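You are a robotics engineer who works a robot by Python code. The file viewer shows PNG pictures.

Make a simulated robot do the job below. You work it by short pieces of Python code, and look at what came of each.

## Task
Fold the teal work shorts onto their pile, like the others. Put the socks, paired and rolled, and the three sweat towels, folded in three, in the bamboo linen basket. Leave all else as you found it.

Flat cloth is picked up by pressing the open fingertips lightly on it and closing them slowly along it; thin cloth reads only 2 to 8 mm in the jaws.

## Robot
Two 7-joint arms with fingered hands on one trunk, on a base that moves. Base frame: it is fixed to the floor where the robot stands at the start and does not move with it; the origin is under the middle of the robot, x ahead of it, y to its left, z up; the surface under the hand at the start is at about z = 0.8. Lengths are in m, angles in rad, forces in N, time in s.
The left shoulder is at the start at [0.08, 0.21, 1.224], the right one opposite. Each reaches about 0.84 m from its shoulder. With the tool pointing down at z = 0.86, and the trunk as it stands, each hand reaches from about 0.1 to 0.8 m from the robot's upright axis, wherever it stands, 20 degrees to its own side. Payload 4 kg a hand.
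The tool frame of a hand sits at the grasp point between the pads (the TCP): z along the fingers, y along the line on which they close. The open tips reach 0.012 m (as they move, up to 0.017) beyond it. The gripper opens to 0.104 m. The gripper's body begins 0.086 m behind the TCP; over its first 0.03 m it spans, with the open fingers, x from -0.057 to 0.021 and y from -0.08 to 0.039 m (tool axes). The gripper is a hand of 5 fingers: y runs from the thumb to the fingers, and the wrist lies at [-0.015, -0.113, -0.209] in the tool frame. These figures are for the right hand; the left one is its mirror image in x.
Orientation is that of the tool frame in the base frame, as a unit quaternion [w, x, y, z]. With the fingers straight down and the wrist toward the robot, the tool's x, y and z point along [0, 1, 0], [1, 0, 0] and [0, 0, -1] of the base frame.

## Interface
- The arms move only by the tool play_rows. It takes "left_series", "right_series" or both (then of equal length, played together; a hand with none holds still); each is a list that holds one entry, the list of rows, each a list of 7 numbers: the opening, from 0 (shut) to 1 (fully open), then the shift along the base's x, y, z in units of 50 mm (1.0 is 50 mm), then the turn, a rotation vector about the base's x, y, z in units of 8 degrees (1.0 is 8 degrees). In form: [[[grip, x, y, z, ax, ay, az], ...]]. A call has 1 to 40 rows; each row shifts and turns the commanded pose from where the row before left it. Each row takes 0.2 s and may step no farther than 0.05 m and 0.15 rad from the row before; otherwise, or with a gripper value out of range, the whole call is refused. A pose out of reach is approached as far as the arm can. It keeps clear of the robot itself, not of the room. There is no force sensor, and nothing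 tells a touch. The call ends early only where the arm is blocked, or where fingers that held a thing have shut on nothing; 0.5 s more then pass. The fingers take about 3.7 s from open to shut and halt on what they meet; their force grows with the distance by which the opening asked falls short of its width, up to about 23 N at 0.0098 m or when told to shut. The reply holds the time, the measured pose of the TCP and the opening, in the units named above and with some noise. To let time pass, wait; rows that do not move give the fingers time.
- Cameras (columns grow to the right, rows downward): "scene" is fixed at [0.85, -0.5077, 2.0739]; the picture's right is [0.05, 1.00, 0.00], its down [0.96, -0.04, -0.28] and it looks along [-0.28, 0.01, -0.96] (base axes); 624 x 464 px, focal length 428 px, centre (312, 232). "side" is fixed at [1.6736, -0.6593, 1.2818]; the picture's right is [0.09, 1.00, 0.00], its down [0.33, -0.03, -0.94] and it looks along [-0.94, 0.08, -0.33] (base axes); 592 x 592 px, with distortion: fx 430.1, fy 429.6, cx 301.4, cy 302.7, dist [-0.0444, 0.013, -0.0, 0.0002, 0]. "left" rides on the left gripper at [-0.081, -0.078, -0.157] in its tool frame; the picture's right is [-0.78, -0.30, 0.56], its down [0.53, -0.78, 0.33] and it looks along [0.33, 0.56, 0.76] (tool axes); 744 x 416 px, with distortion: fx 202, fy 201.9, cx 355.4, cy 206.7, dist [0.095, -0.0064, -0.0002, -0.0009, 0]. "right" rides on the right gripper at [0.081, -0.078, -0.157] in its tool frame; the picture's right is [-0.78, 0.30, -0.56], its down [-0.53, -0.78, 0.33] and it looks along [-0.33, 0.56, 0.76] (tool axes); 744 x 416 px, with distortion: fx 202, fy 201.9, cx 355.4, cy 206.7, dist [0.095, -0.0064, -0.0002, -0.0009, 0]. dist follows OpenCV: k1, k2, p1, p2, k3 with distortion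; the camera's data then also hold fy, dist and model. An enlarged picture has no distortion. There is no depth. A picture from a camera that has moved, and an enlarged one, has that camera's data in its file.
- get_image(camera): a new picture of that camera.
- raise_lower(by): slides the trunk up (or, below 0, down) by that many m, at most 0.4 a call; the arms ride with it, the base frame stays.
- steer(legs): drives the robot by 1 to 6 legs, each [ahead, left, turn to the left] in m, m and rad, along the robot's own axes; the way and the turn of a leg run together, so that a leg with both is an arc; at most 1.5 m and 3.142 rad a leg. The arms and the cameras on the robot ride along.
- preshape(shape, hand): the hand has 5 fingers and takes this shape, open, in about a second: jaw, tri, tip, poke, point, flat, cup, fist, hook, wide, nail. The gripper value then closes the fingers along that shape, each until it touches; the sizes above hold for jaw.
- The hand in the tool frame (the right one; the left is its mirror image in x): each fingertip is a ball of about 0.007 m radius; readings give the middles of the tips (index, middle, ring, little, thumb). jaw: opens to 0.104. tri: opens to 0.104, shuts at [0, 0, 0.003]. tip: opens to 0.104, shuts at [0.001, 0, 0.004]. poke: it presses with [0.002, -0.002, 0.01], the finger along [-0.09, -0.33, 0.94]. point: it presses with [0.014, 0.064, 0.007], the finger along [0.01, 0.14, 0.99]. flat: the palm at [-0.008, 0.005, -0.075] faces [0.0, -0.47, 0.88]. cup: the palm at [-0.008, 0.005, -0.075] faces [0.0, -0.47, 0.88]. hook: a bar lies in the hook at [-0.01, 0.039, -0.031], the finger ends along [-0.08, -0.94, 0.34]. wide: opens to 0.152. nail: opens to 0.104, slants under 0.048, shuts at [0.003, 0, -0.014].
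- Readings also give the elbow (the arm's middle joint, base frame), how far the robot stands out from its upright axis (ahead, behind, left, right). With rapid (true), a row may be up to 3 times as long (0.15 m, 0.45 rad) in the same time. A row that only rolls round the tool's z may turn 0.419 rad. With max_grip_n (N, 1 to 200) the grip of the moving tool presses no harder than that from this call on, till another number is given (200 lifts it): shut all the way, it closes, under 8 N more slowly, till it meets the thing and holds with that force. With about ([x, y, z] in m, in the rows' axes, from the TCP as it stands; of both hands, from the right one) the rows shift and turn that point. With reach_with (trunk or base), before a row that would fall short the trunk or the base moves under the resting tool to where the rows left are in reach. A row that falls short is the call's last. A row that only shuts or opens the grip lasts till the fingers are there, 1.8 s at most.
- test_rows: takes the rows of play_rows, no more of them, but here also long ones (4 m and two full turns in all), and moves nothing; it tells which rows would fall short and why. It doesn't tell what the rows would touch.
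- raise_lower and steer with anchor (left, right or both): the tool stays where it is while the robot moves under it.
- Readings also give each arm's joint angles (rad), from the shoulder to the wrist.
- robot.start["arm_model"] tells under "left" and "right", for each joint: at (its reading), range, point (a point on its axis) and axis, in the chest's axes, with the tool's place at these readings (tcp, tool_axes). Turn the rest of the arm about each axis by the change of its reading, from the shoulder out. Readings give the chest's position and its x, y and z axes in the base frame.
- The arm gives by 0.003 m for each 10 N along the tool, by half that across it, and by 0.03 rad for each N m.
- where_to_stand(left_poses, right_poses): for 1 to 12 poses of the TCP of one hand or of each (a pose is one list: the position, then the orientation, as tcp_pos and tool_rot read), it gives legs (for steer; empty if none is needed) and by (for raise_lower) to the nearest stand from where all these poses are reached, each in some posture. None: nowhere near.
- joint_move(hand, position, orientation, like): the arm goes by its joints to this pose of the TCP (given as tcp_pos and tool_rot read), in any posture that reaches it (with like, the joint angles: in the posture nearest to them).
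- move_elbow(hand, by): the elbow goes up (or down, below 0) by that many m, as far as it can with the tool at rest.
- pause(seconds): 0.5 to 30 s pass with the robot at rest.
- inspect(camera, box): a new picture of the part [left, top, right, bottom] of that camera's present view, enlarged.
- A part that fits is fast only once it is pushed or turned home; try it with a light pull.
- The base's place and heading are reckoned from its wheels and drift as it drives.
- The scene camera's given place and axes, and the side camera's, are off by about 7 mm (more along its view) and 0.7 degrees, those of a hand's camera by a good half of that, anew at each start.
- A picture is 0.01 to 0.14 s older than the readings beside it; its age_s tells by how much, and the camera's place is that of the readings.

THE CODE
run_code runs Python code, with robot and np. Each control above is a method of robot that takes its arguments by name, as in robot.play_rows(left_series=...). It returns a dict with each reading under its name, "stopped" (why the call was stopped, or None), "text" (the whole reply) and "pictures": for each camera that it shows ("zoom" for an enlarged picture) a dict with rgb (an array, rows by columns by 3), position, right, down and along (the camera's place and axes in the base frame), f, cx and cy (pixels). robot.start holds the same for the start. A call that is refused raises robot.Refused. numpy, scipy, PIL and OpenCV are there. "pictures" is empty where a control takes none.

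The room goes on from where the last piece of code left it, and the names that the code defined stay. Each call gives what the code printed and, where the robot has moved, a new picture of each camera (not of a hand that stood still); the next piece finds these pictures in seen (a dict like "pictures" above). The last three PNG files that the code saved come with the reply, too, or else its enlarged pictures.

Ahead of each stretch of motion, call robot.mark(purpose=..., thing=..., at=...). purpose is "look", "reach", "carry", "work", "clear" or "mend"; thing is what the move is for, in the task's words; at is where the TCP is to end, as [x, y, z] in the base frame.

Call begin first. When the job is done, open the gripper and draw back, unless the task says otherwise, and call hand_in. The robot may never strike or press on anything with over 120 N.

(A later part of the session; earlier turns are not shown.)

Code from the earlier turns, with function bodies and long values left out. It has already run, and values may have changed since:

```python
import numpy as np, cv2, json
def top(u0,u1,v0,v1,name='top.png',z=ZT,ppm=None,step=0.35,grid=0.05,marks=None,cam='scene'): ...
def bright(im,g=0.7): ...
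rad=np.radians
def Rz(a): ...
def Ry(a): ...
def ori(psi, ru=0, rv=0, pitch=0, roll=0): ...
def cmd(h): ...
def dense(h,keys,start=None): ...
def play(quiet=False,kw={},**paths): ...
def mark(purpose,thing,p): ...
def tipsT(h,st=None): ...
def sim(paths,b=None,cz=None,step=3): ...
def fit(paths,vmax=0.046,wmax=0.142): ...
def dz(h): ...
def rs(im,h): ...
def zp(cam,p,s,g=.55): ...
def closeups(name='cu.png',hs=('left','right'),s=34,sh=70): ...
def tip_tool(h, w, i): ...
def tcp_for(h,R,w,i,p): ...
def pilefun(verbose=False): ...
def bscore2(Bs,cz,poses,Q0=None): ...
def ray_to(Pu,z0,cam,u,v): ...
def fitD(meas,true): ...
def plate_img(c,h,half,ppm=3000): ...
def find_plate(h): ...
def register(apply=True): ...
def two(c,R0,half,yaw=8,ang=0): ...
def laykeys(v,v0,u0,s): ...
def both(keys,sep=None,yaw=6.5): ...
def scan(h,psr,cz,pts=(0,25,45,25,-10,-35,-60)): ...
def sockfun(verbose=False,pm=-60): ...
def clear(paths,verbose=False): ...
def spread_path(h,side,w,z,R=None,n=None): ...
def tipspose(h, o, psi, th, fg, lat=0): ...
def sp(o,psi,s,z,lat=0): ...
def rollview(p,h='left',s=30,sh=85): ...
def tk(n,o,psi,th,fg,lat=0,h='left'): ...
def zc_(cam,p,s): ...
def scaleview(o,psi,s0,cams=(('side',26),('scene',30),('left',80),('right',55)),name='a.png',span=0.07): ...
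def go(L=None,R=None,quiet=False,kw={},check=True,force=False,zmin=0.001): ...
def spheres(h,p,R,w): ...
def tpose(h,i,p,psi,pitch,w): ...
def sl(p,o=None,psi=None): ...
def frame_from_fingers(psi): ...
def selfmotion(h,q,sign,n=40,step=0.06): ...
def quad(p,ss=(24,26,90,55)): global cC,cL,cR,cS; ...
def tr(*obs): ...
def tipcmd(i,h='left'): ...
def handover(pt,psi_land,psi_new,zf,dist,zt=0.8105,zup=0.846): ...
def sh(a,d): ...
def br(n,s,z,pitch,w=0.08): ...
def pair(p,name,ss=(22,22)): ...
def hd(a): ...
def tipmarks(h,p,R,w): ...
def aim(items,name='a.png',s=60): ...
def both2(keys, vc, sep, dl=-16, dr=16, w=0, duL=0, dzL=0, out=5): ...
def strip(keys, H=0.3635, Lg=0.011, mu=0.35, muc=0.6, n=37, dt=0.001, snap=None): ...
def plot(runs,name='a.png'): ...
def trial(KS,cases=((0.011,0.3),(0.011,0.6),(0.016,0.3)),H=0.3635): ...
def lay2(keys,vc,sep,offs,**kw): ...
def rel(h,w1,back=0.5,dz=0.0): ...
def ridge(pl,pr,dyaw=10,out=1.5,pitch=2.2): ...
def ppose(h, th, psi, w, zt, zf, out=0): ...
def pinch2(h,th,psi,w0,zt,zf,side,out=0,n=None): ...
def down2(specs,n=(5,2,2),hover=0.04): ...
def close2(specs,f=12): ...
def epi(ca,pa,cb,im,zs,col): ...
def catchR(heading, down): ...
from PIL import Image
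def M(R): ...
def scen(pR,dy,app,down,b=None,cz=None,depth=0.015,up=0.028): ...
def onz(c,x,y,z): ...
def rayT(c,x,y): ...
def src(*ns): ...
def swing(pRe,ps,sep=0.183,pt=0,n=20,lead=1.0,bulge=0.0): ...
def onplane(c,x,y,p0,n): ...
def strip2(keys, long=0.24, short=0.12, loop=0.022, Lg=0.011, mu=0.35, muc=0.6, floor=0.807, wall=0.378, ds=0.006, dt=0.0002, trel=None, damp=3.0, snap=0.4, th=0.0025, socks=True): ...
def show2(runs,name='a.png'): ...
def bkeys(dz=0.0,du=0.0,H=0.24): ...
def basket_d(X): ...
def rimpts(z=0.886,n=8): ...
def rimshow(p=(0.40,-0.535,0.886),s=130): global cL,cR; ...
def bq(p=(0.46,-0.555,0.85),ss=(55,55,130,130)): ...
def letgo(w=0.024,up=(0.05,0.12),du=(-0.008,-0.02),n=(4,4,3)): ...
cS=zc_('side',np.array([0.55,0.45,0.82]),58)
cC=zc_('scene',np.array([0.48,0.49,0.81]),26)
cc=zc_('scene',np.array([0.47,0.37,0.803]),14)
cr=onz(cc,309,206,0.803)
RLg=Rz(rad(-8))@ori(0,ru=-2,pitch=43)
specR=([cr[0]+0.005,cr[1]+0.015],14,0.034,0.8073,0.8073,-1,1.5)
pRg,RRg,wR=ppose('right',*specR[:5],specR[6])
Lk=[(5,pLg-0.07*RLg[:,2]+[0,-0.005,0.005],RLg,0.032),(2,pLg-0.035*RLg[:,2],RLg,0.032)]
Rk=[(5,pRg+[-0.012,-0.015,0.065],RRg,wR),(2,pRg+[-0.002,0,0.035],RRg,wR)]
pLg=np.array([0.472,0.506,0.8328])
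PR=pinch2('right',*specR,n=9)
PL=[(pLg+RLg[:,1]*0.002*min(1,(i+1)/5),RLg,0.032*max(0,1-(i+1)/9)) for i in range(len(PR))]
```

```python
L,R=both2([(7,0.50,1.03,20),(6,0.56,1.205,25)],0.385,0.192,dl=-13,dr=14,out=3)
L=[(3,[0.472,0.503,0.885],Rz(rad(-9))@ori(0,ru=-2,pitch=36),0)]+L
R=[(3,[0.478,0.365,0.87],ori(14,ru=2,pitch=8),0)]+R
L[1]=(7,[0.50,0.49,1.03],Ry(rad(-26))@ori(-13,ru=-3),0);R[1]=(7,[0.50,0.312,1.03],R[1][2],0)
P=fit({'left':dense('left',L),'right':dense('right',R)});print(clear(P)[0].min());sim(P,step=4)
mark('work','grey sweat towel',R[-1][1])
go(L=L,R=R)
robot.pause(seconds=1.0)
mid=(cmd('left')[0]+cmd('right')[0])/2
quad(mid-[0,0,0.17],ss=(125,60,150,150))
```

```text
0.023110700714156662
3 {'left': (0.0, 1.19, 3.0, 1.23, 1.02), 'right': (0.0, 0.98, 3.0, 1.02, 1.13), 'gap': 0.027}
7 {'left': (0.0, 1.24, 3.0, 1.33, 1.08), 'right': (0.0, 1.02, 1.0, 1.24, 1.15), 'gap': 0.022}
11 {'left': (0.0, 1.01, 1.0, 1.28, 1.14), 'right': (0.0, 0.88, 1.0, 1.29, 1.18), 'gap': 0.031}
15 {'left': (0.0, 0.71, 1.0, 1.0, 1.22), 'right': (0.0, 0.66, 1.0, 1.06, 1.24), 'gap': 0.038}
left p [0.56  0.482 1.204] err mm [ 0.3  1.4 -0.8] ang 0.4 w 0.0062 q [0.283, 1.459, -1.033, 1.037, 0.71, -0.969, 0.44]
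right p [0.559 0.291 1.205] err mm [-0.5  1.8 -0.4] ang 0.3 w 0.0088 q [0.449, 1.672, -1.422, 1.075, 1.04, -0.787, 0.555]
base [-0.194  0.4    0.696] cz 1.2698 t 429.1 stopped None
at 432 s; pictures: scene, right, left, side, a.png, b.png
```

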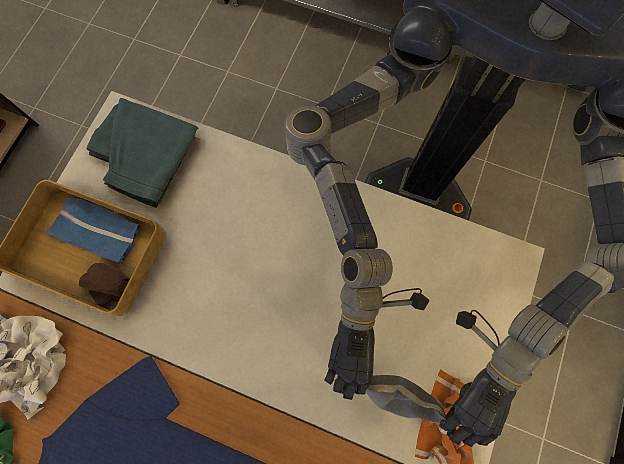

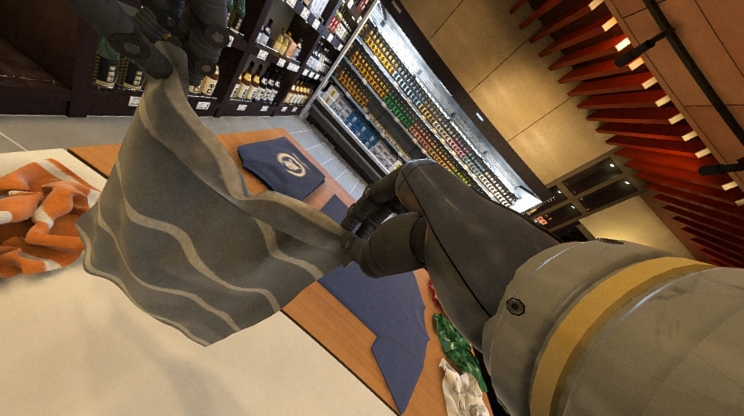

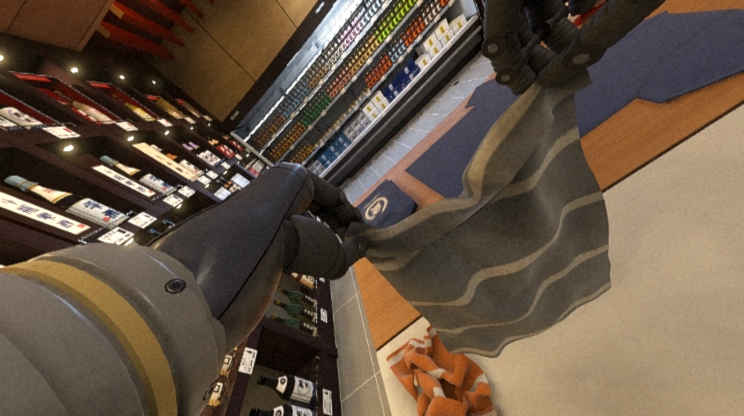

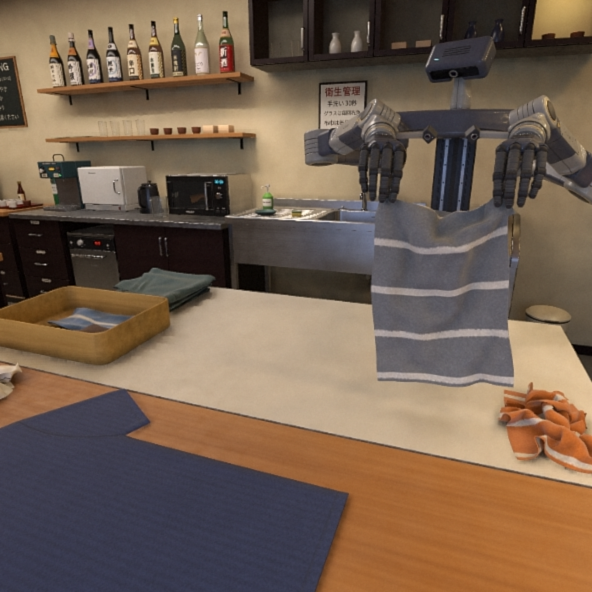

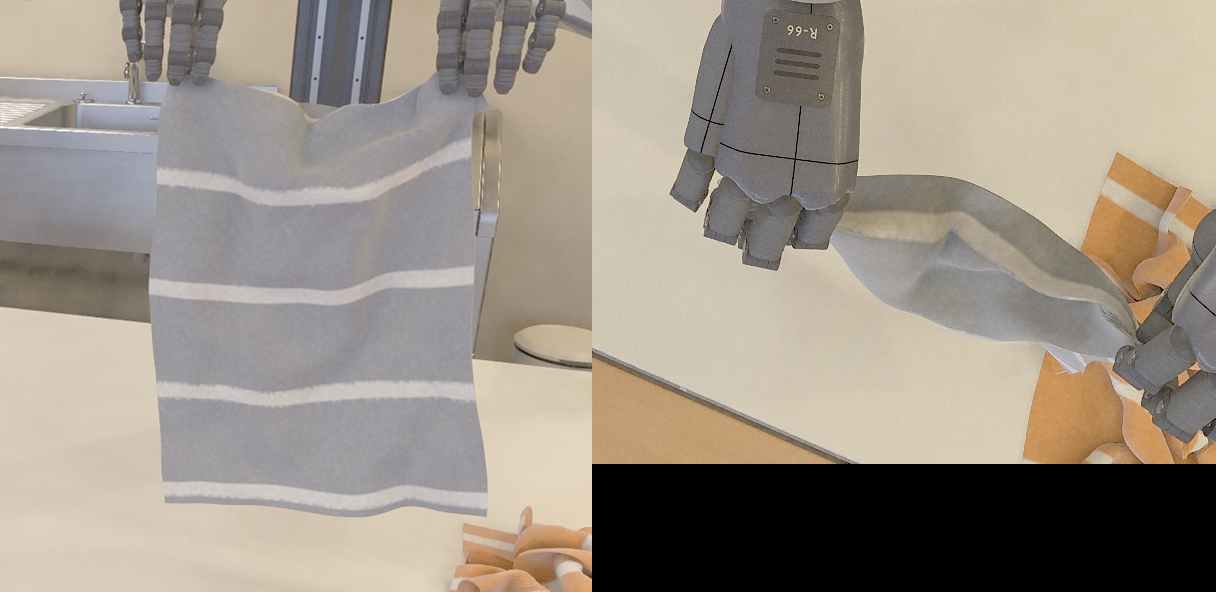

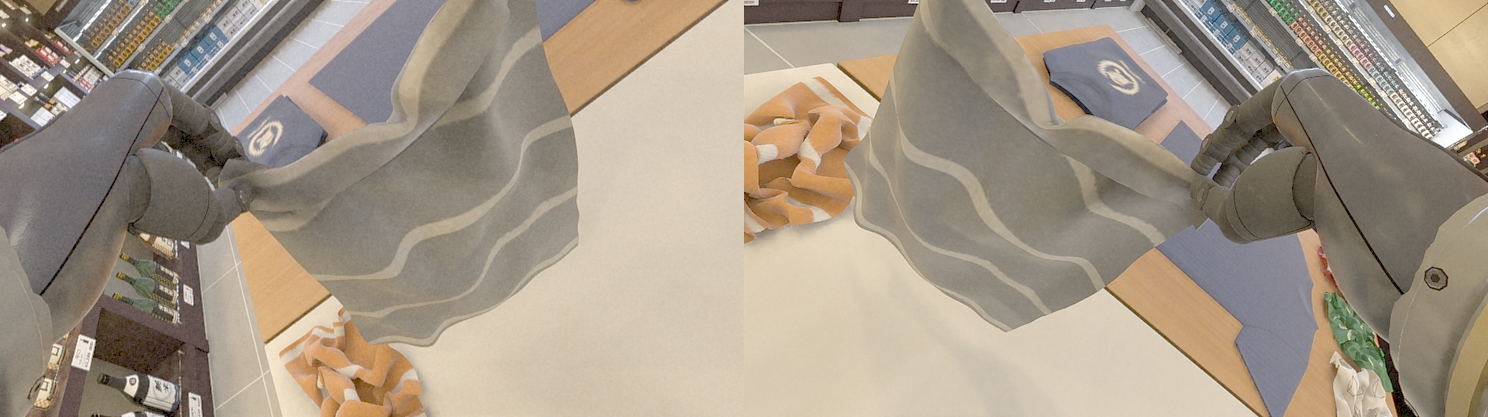

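```python
nrm=hd(0);p0=mid+[0.01,0,0]
for nm,(x,y) in dict(s2R=(157,177),s2L=(471,149),s3R=(151,287),s3L=(473,277),s4R=(157,388),s4L=(475,390),BR=(165,502),BL=(487,515),Bm=(350,516),tipR=(199,84),tipL=(448,93)).items():
    print(nm,onplane(cS,x,y,p0,nrm))
print(tipsT('left')[0],tipsT('right')[0])
```

```text
s2R [0.57  0.274 1.127]
s2L [0.57  0.497 1.162]
s3R [0.57  0.274 1.035]
s3L [0.57  0.512 1.068]
s4R [0.57  0.284 0.945]
s4L [0.57  0.527 0.979]
BR [0.57  0.297 0.838]
BL [0.57  0.551 0.874]
Bm [0.57  0.45  0.854]
tipR [0.57  0.302 1.2  ]
tipL [0.57  0.477 1.2  ]
[0.57  0.475 1.205] [0.568 0.3   1.205]
at 432 s; pictures: none, as the robot has not moved
```

```python
ks=[(3,0.557,1.185,22),(2,0.52,1.153,20),(4,0.42,1.06,17),(4,0.31,0.955,13),(3,0.225,0.885,9),(3,0.17,0.845,5),(2,0.176,0.818,3)]
offs=[(0,-0.032),(0.002,-0.033),(0.004,-0.033),(0.006,-0.032),(0.014,-0.025),(0.028,-0.004),(0.034,0)]
L,R=lay2(ks,0.375,0.211,offs,dl=-11,dr=11,out=2)
P=fit({'left':dense('left',L),'right':dense('right',R)});print([x.min() for x in clear(P)]);sim(P,step=4)
mark('work','grey sweat towel',R[-1][1])
go(L=L,R=R)
quad(np.array([0.30,0.375,0.81]),ss=(90,75,170,170))
```

```text
[np.float64(0.043104669447381665), np.float64(0.021868286828481187), np.float64(0.5682520854256388)]
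3 {'left': (0.0, 0.83, 1.0, 1.07, 1.19), 'right': (0.0, 0.61, 1.0, 1.13, 1.26), 'gap': 0.049}
7 {'left': (0.0, 0.9, 5.0, 1.49, 1.12), 'right': (0.0, 0.85, 1.0, 1.57, 1.19), 'gap': 0.049}
11 {'left': (0.0, 0.8, 3.0, 1.76, 1.04), 'right': (0.0, 0.68, 3.0, 1.89, 1.11), 'gap': 0.049}
15 {'left': (0.0, 0.54, 2.0, 1.87, 1.01), 'right': (0.0, 0.42, 2.0, 2.03, 1.07), 'gap': 0.047}
19 {'left': (0.0, 0.4, 2.0, 1.88, 1.03), 'right': (0.0, 0.16, 2.0, 2.0, 1.09), 'gap': 0.047}
20 {'left': (0.0, 0.44, 2.0, 1.82, 1.03), 'right': (0.0, 0.18, 2.0, 1.95, 1.09), 'gap': 0.049}
left p [0.21  0.482 0.818] err mm [ 0.4  1.2 -0.4] ang 0.4 w 0.0062 q [1.215, 0.572, -2.133, 1.822, -0.059, -1.004, 0.949]
right p [0.176 0.271 0.819] err mm [-0.3  1.8  0.8] ang 0.4 w 0.0088 q [1.206, 0.925, -2.381, 1.951, -0.099, -0.955, 1.36]
base [-0.194  0.4    0.696] cz 1.2696 t 437.3 stopped None
at 438 s; pictures: scene, right, left, side, a.png, b.png
```

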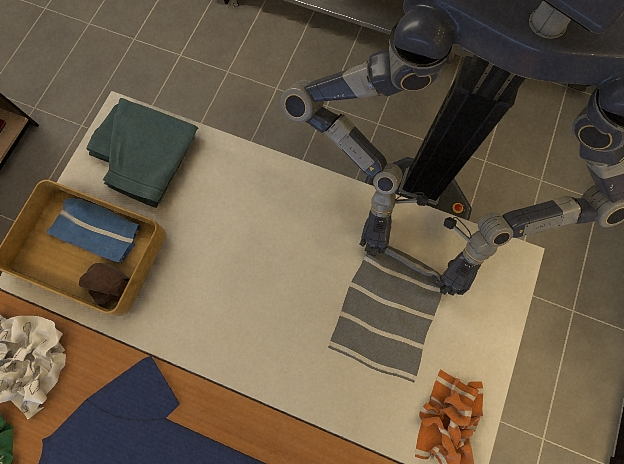

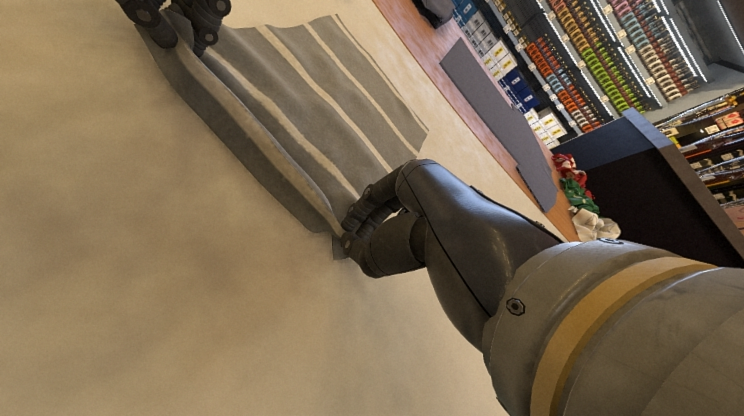

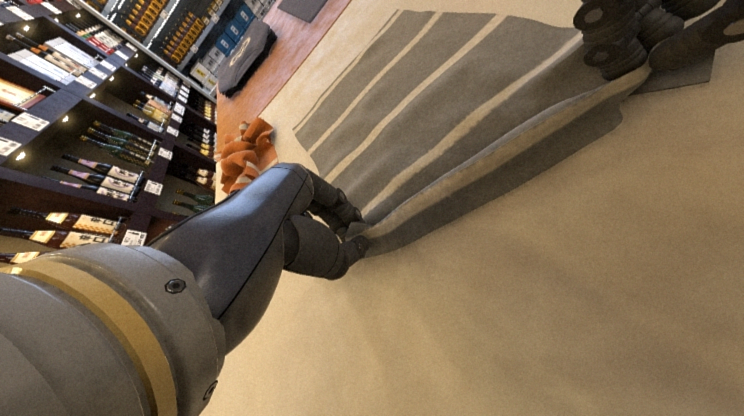

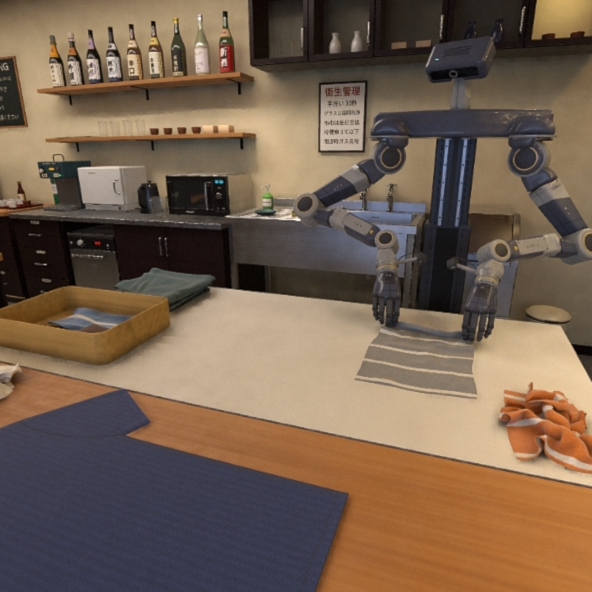

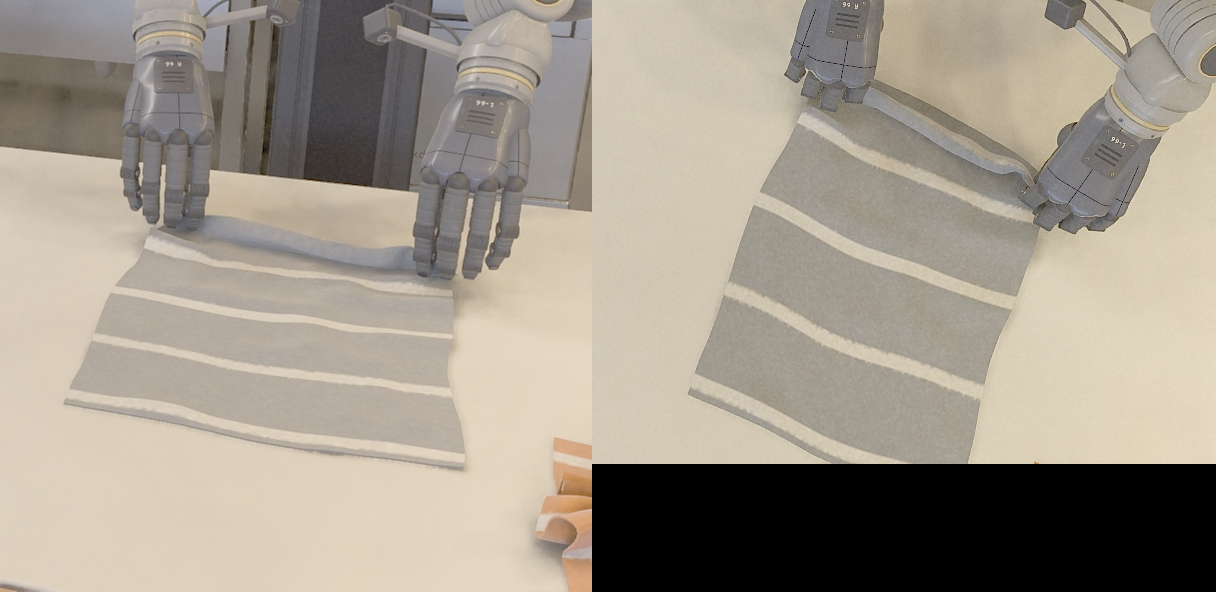

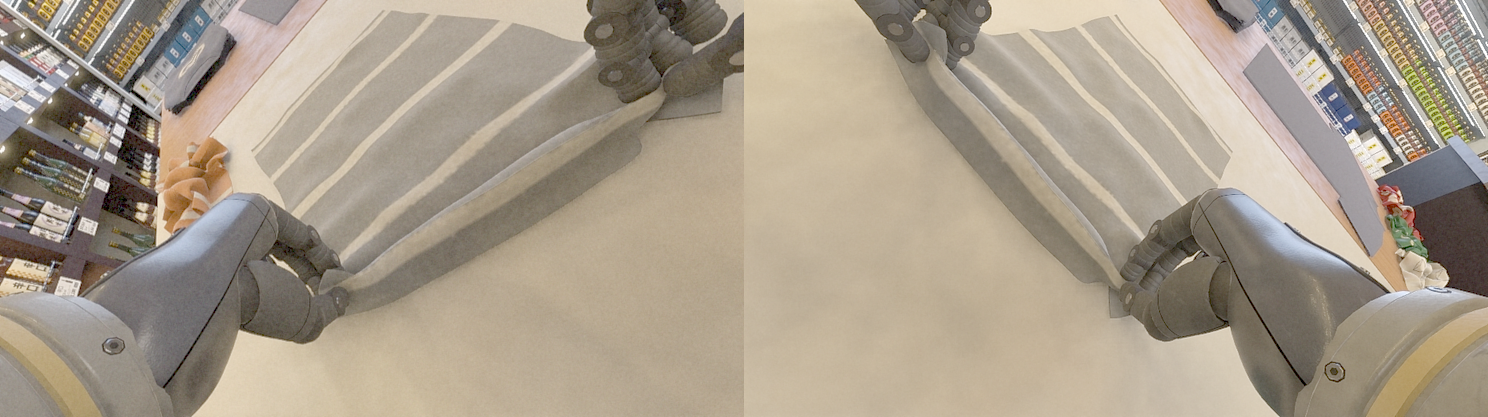

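```python
s2R=onz(cC,803-592,116,0.805);s2L=onz(cC,1030-592,215,0.805);print(s2R,s2L)
K={}
for h,s2_,sg in (('left',s2L,-1),('right',s2R,1)):
    p,R=cmd(h);p1=rel(h,0.034,0.6)+[-0.004,0,0]
    K[h]=[(5,p1,R,0.034),(3,p1+[0,0,0.04],R,0.036),(4,[s2_[0]+0.014,s2_[1]+sg*0.03,0.862],ori(11*sg,ru=2*sg,pitch=2),0.036)]
mark('clear','grey sweat towel',K['right'][-1][1])
go(L=K['left'],R=K['right'])
top(0.10,0.56,0.20,0.56,name='a.png',z=0.803,grid=0.02)
cL=zc_('left',cmd('left')[0]-[0,0,0.05],90);cR=zc_('right',cmd('right')[0]-[0,0,0.05],90)
Image.fromarray(np.hstack([bright(cL['rgb'],.5),bright(cR['rgb'],.5)])).save('b.png')
```

```text
[0.228 0.248 0.805] [0.239 0.483 0.805]
left p [0.254 0.454 0.862] err mm [ 0.1  1.1 -0.2] ang 0.2 w 0.0354 q [0.866, 0.522, -1.696, 1.789, 0.07, -1.168, 0.799]
right p [0.241 0.281 0.863] err mm [-1.2  2.6  1.1] ang 0.4 w 0.0344 q [0.995, 1.026, -2.075, 1.901, 0.234, -0.986, 1.223]
base [-0.194  0.4    0.696] cz 1.2696 t 440.5 stopped None
at 440 s; pictures: scene, right, left, side, a.png, b.png
```

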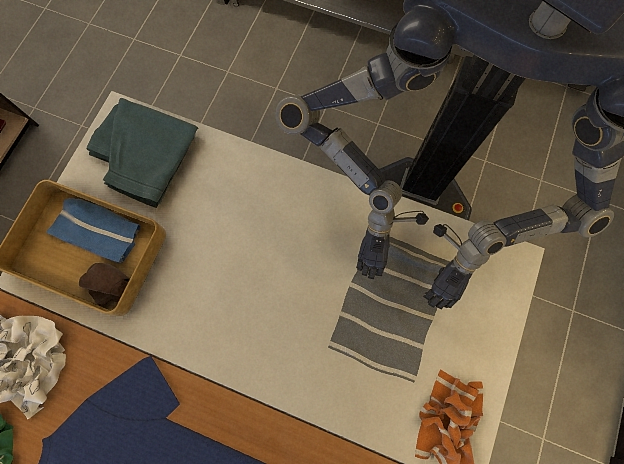

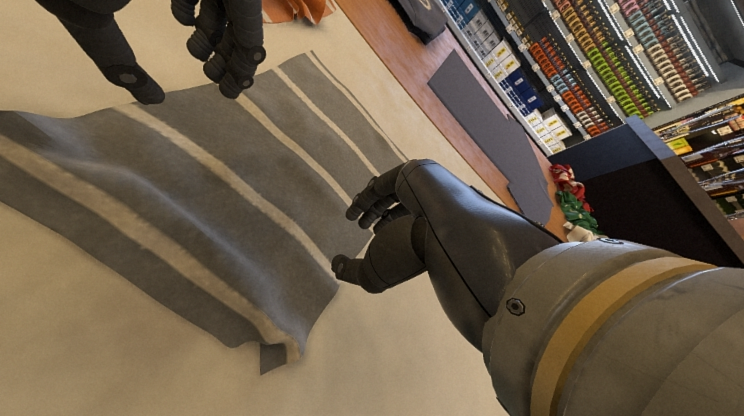

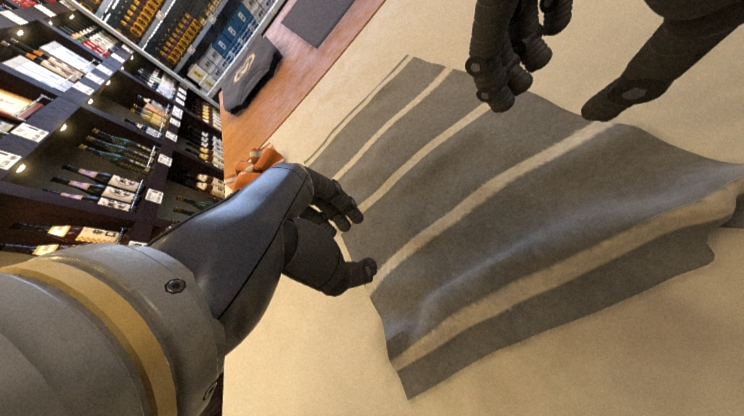

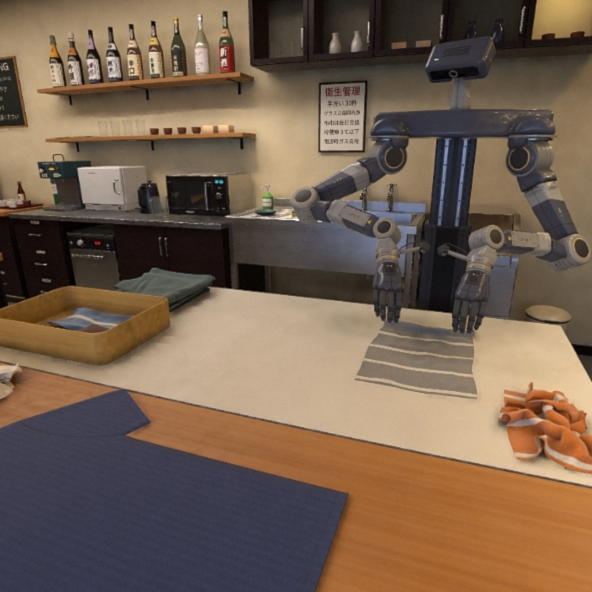

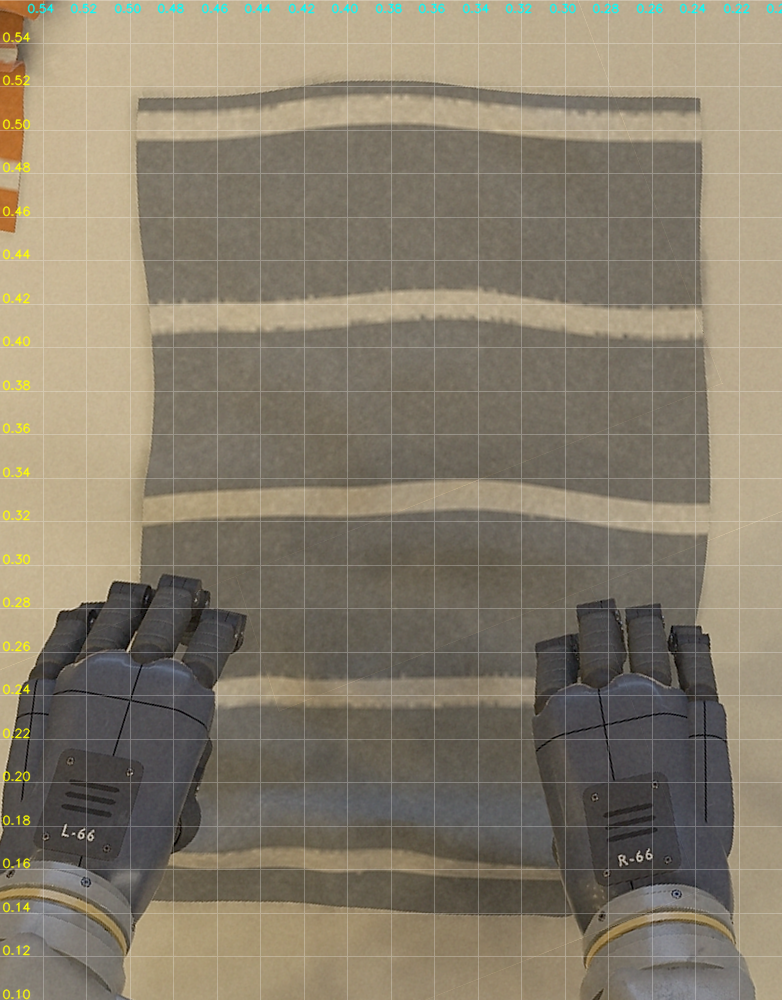

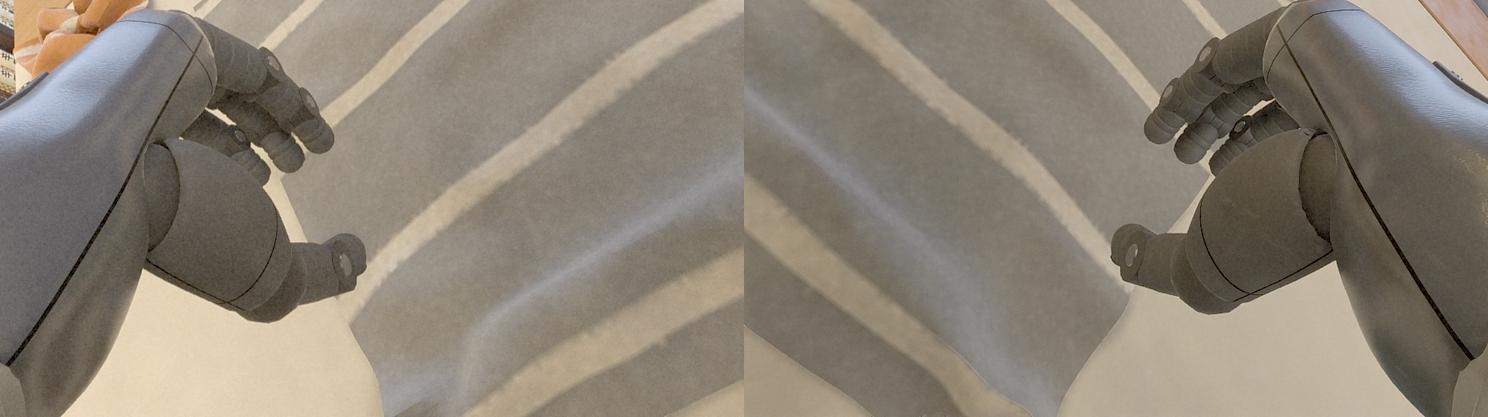

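```python
print('L s2',onz(cL,345,305,0.804),onz(cL,385,252,0.804),onz(cL,470,190,0.804),'s3 edge',onz(cL,335,115,0.804),'edge',onz(cL,285,180,0.804))
print('R s2',onz(cR,1130-744,280,0.804),onz(cR,1085-744,232,0.804),onz(cR,1000-744,145,0.804),'s3',onz(cR,1150-744,100,0.804),'edge',onz(cR,1208-744,180,0.804))
def rspec(h,apex,psi,w=0.036,z=0.8073,out=2.5):
    return (np.array(apex)-hd(psi)[:2]*(w+0.015)/2,psi,w,z,z,1,out)
SP={'left':rspec('left',[0.262,0.465],-8),'right':rspec('right',[0.255,0.266],8)}
aim([(h,*ppose(h,*s[:5],s[6])) for h,s in SP.items()],s=70)
```

```text
L s2 [0.232 0.494 0.804] [0.24  0.463 0.804] [0.238 0.413 0.804] s3 edge [0.323 0.446 0.804] edge [0.311 0.492 0.804]
R s2 [0.227 0.248 0.804] [0.231 0.28  0.804] [0.238 0.337 0.804] s3 [0.318 0.291 0.804] edge [0.303 0.235 0.804]
at 440 s; pictures: a.png
```

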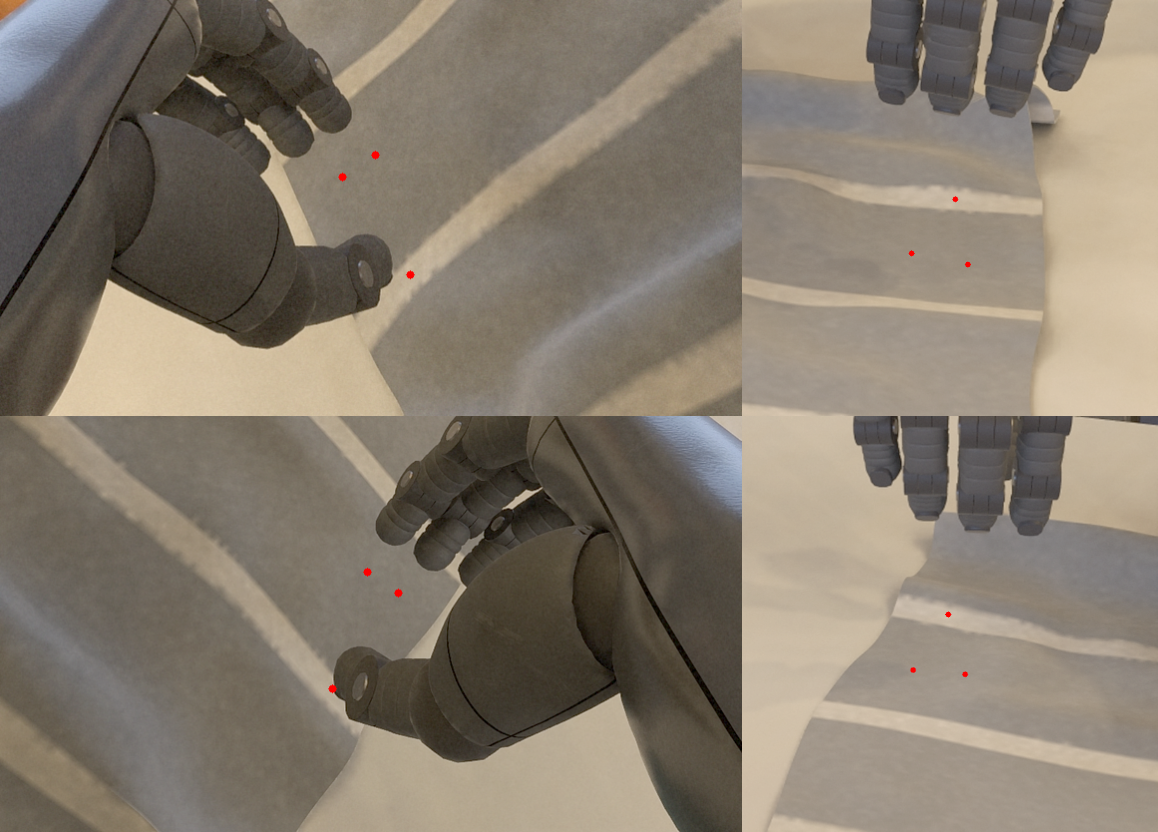

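```python
SP={'left':rspec('left',[0.260,0.467],-9),'right':rspec('right',[0.2515,0.271],9)}
K=down2(SP,n=(2,2,2),hover=0.035)
mark('reach','grey sweat towel',K['right'][-1][1])
go(L=K['left'],R=K['right'])
mark('work','grey sweat towel',K['right'][-1][1]+[0.014,0,0])
close2(SP)
closeups('a.png',s=26,sh=70)
```

```text
left p [0.26  0.468 0.813] err mm [-0.1  0.8  2.2] ang 0.2 w 0.0358 q [0.944, 0.476, -1.756, 1.649, 0.037, -1.018, 0.801]
right p [0.251 0.273 0.813] err mm [-0.4  1.9  2. ] ang 0.2 w 0.0349 q [1.005, 0.932, -2.114, 1.733, 0.161, -0.876, 1.232]
base [-0.194  0.4    0.696] cz 1.2699 t 442.2 stopped None
left p [0.274 0.466 0.811] err mm [-0.3  1.1  0.5] ang 0.3 w 0.0113 q [0.901, 0.471, -1.71, 1.611, 0.009, -0.983, 0.815]
right p [0.266 0.275 0.812] err mm [-0.5  1.4  1.2] ang 0.4 w 0.0085 q [0.981, 0.923, -2.093, 1.7, 0.129, -0.86, 1.253]
base [-0.194  0.4    0.696] cz 1.2699 t 444.9 stopped None
at 445 s; pictures: scene, right, left, side, a.png
```

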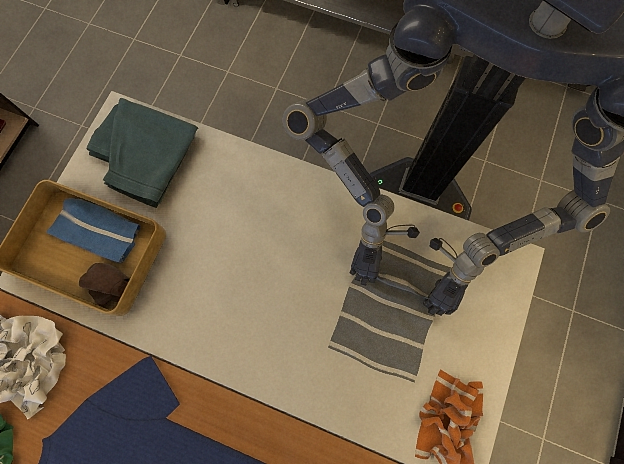

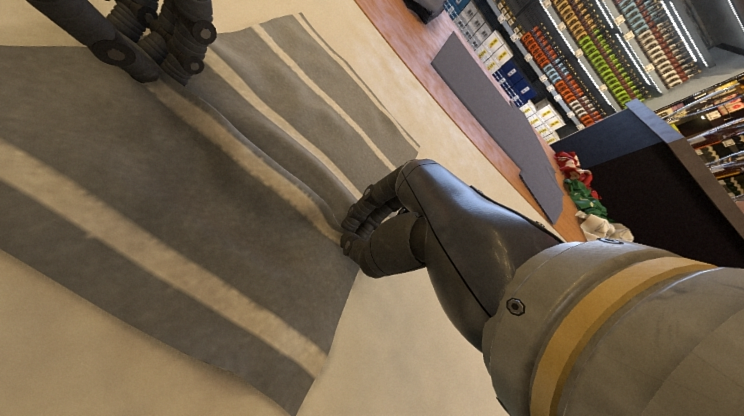

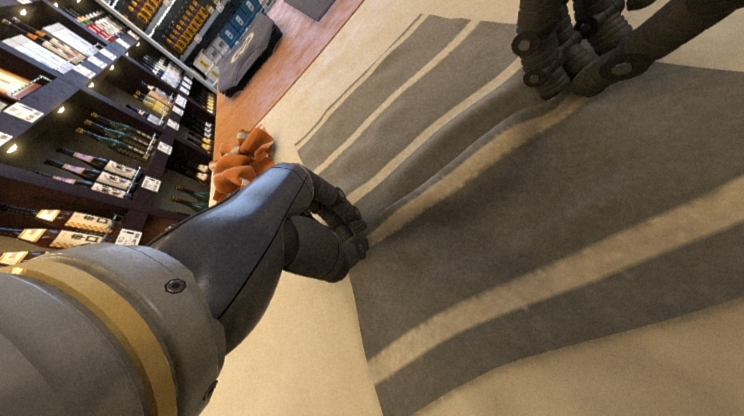

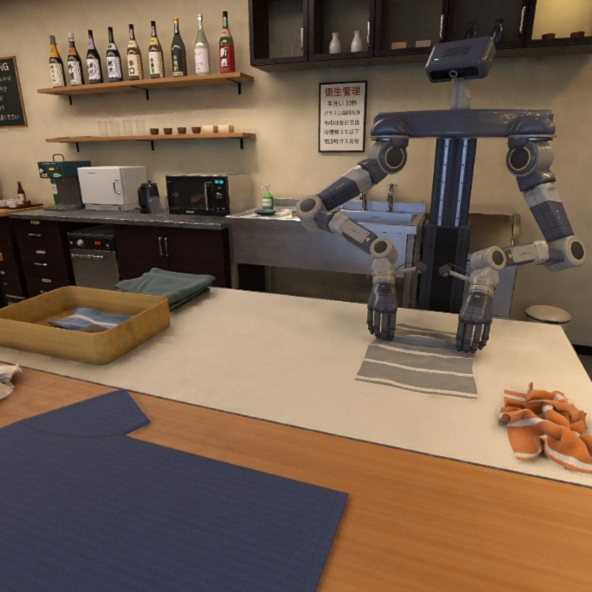

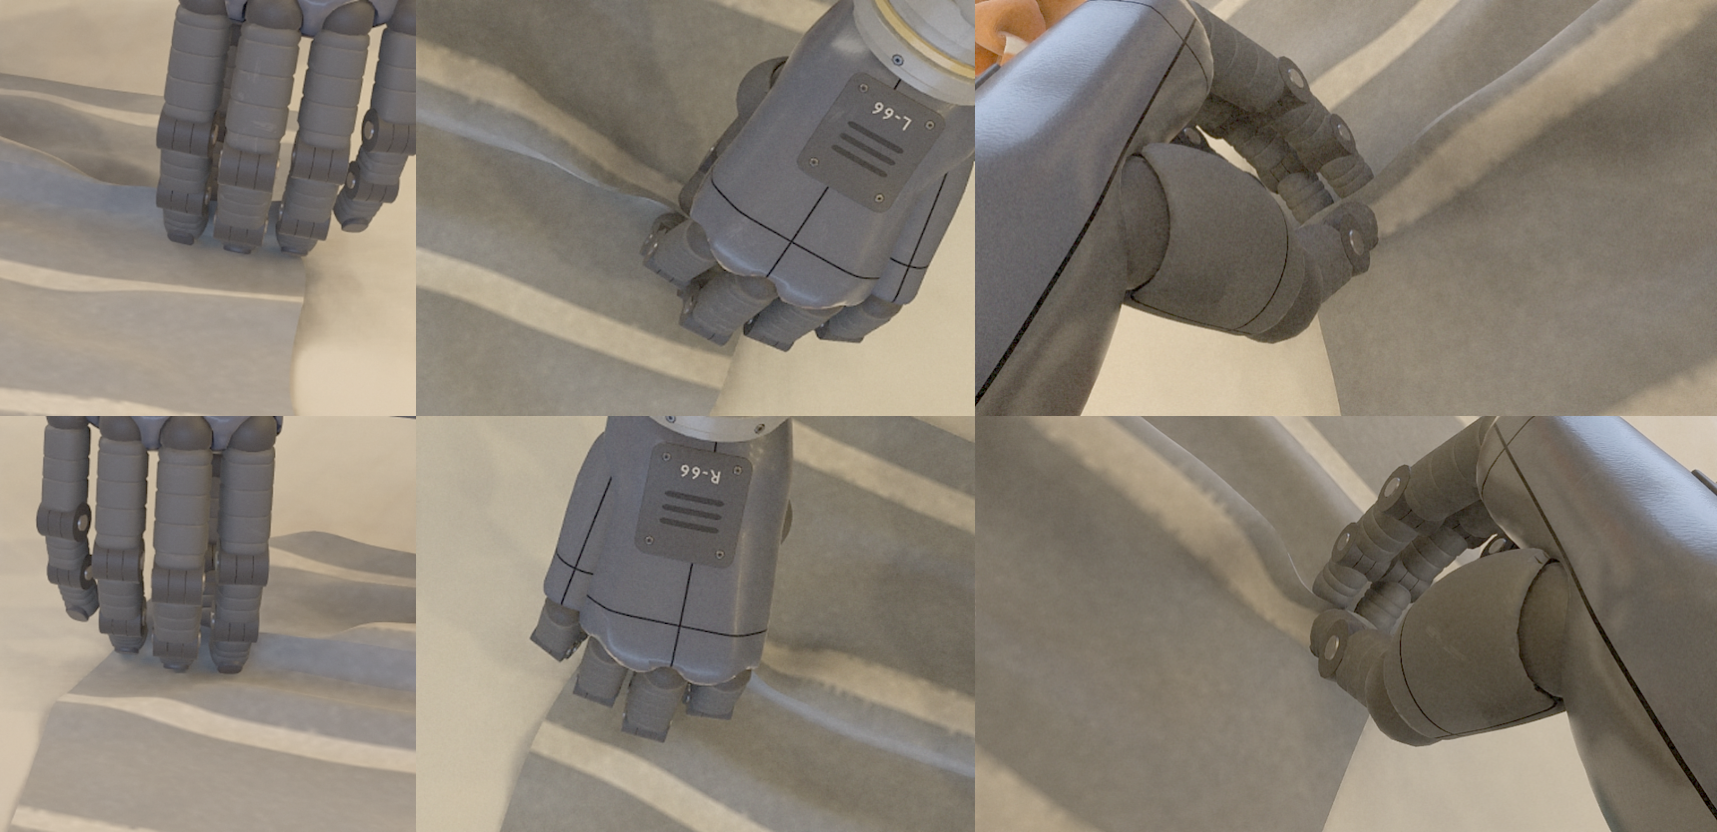

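```python
pl,Rl=cmd('left');pr,Rr=cmd('right')
mark('carry','grey sweat towel',pr+[0,0,0.05])
go(L=[(2,pl+[0,0,0.006],Rl,0),(3,pl+[0.003,0,0.05],Rl,0)],R=[(2,pr+[0,0,0.006],Rr,0),(3,pr+[0.003,0,0.05],Rr,0)])
closeups('a.png',s=26,sh=50)
```

```text
left p [0.277 0.466 0.861] err mm [-0.4  0.9 -0.4] ang 0.3 w 0.0111 q [0.84, 0.536, -1.628, 1.733, 0.087, -1.127, 0.798]
right p [0.268 0.275 0.861] err mm [-0.6  1.5  0.4] ang 0.4 w 0.0078 q [0.969, 1.028, -2.026, 1.824, 0.255, -0.946, 1.216]
base [-0.194  0.4    0.696] cz 1.2704 t 446.5 stopped None
at 447 s; pictures: scene, right, left, side, a.png
```

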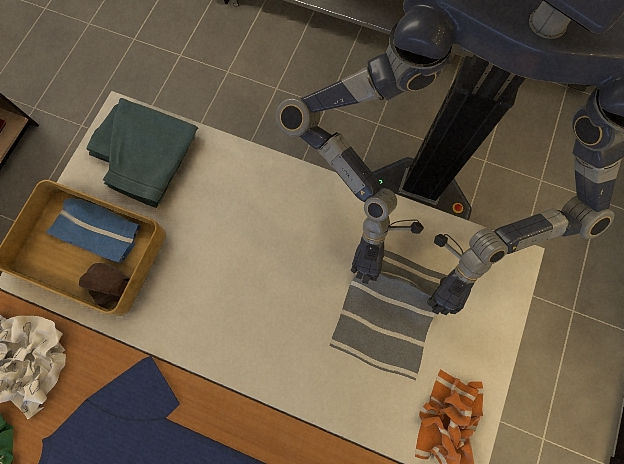

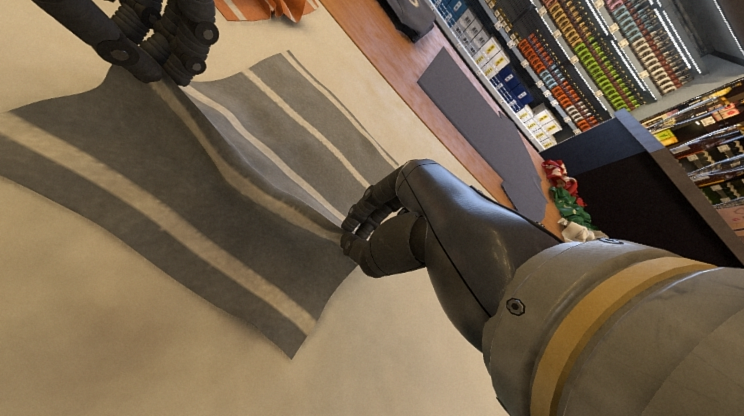

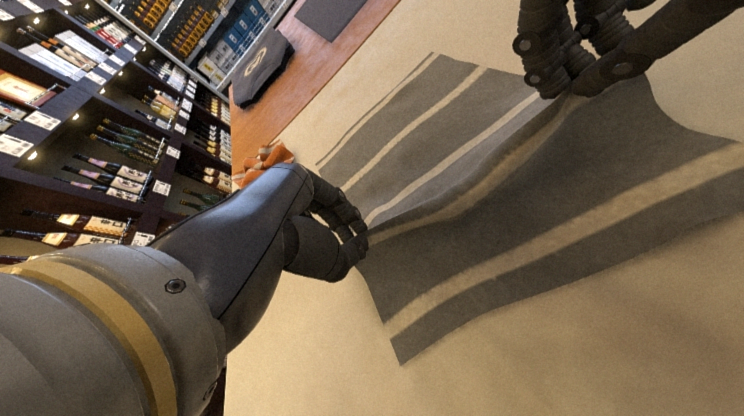

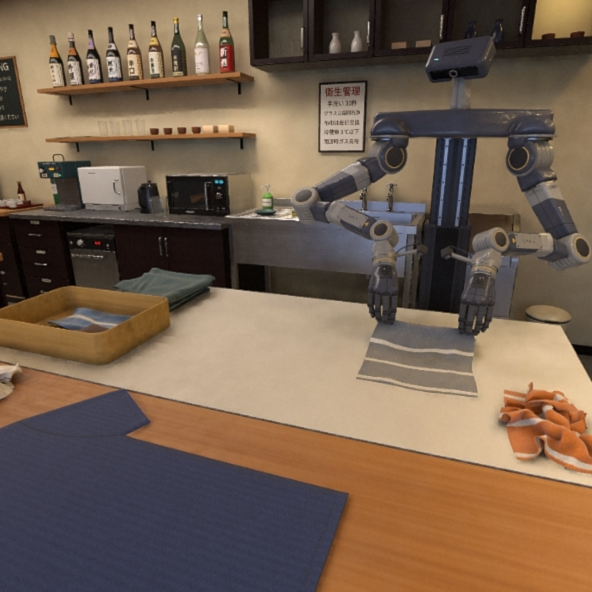

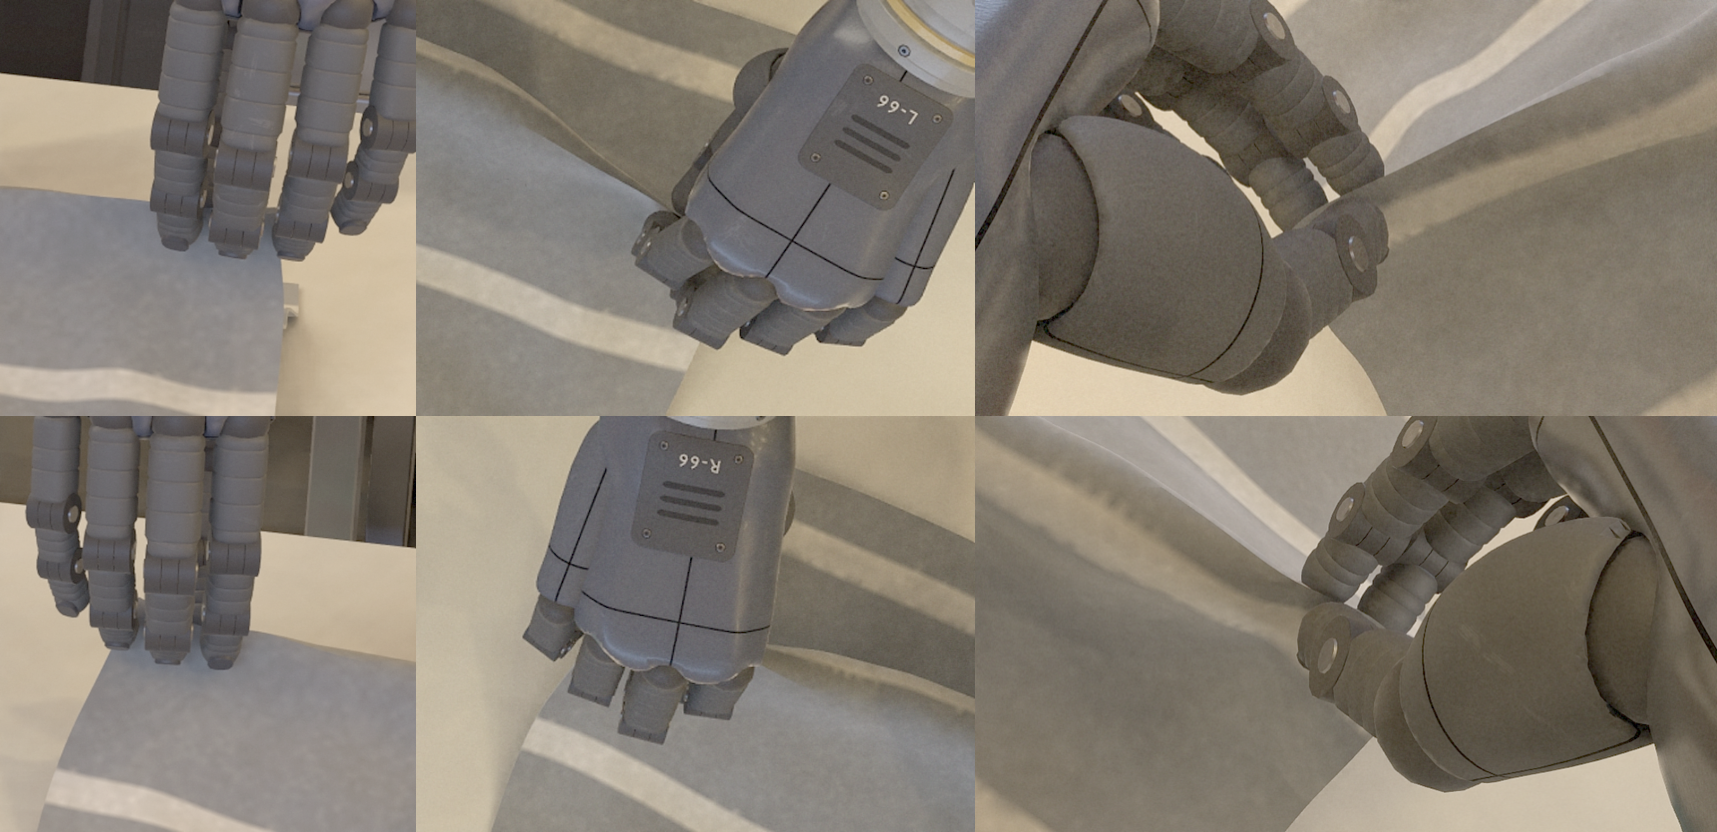

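```python
L,R=both2([(4,0.31,0.98,4),(5,0.375,1.165,5)],0.345,0.194,dl=-10,dr=10,out=3)
L[0]=(4,np.array(L[0][1])+[0.004,0.015,0],L[0][2],0);R[0]=(4,np.array(R[0][1])+[0,0.015,0],R[0][2],0)
mark('carry','grey sweat towel',R[-1][1])
go(L=L,R=R)
robot.pause(seconds=0.8)
mid=(cmd('left')[0]+cmd('right')[0])/2
quad(mid-[0,0,0.11],ss=(80,50,130,130))
```

```text
left p [0.375 0.443 1.165] err mm [ 0.2  0.7 -0.5] ang 0.2 w 0.0111 q [0.29, 1.311, -0.916, 1.583, 0.707, -1.651, 0.723]
right p [0.374 0.249 1.165] err mm [-0.7  1.  -0.5] ang 0.3 w 0.0062 q [0.815, 1.698, -1.34, 1.681, 1.243, -1.21, 0.782]
base [-0.194  0.4    0.696] cz 1.2687 t 449.6 stopped None
at 453 s; pictures: scene, right, left, side, a.png, b.png
```

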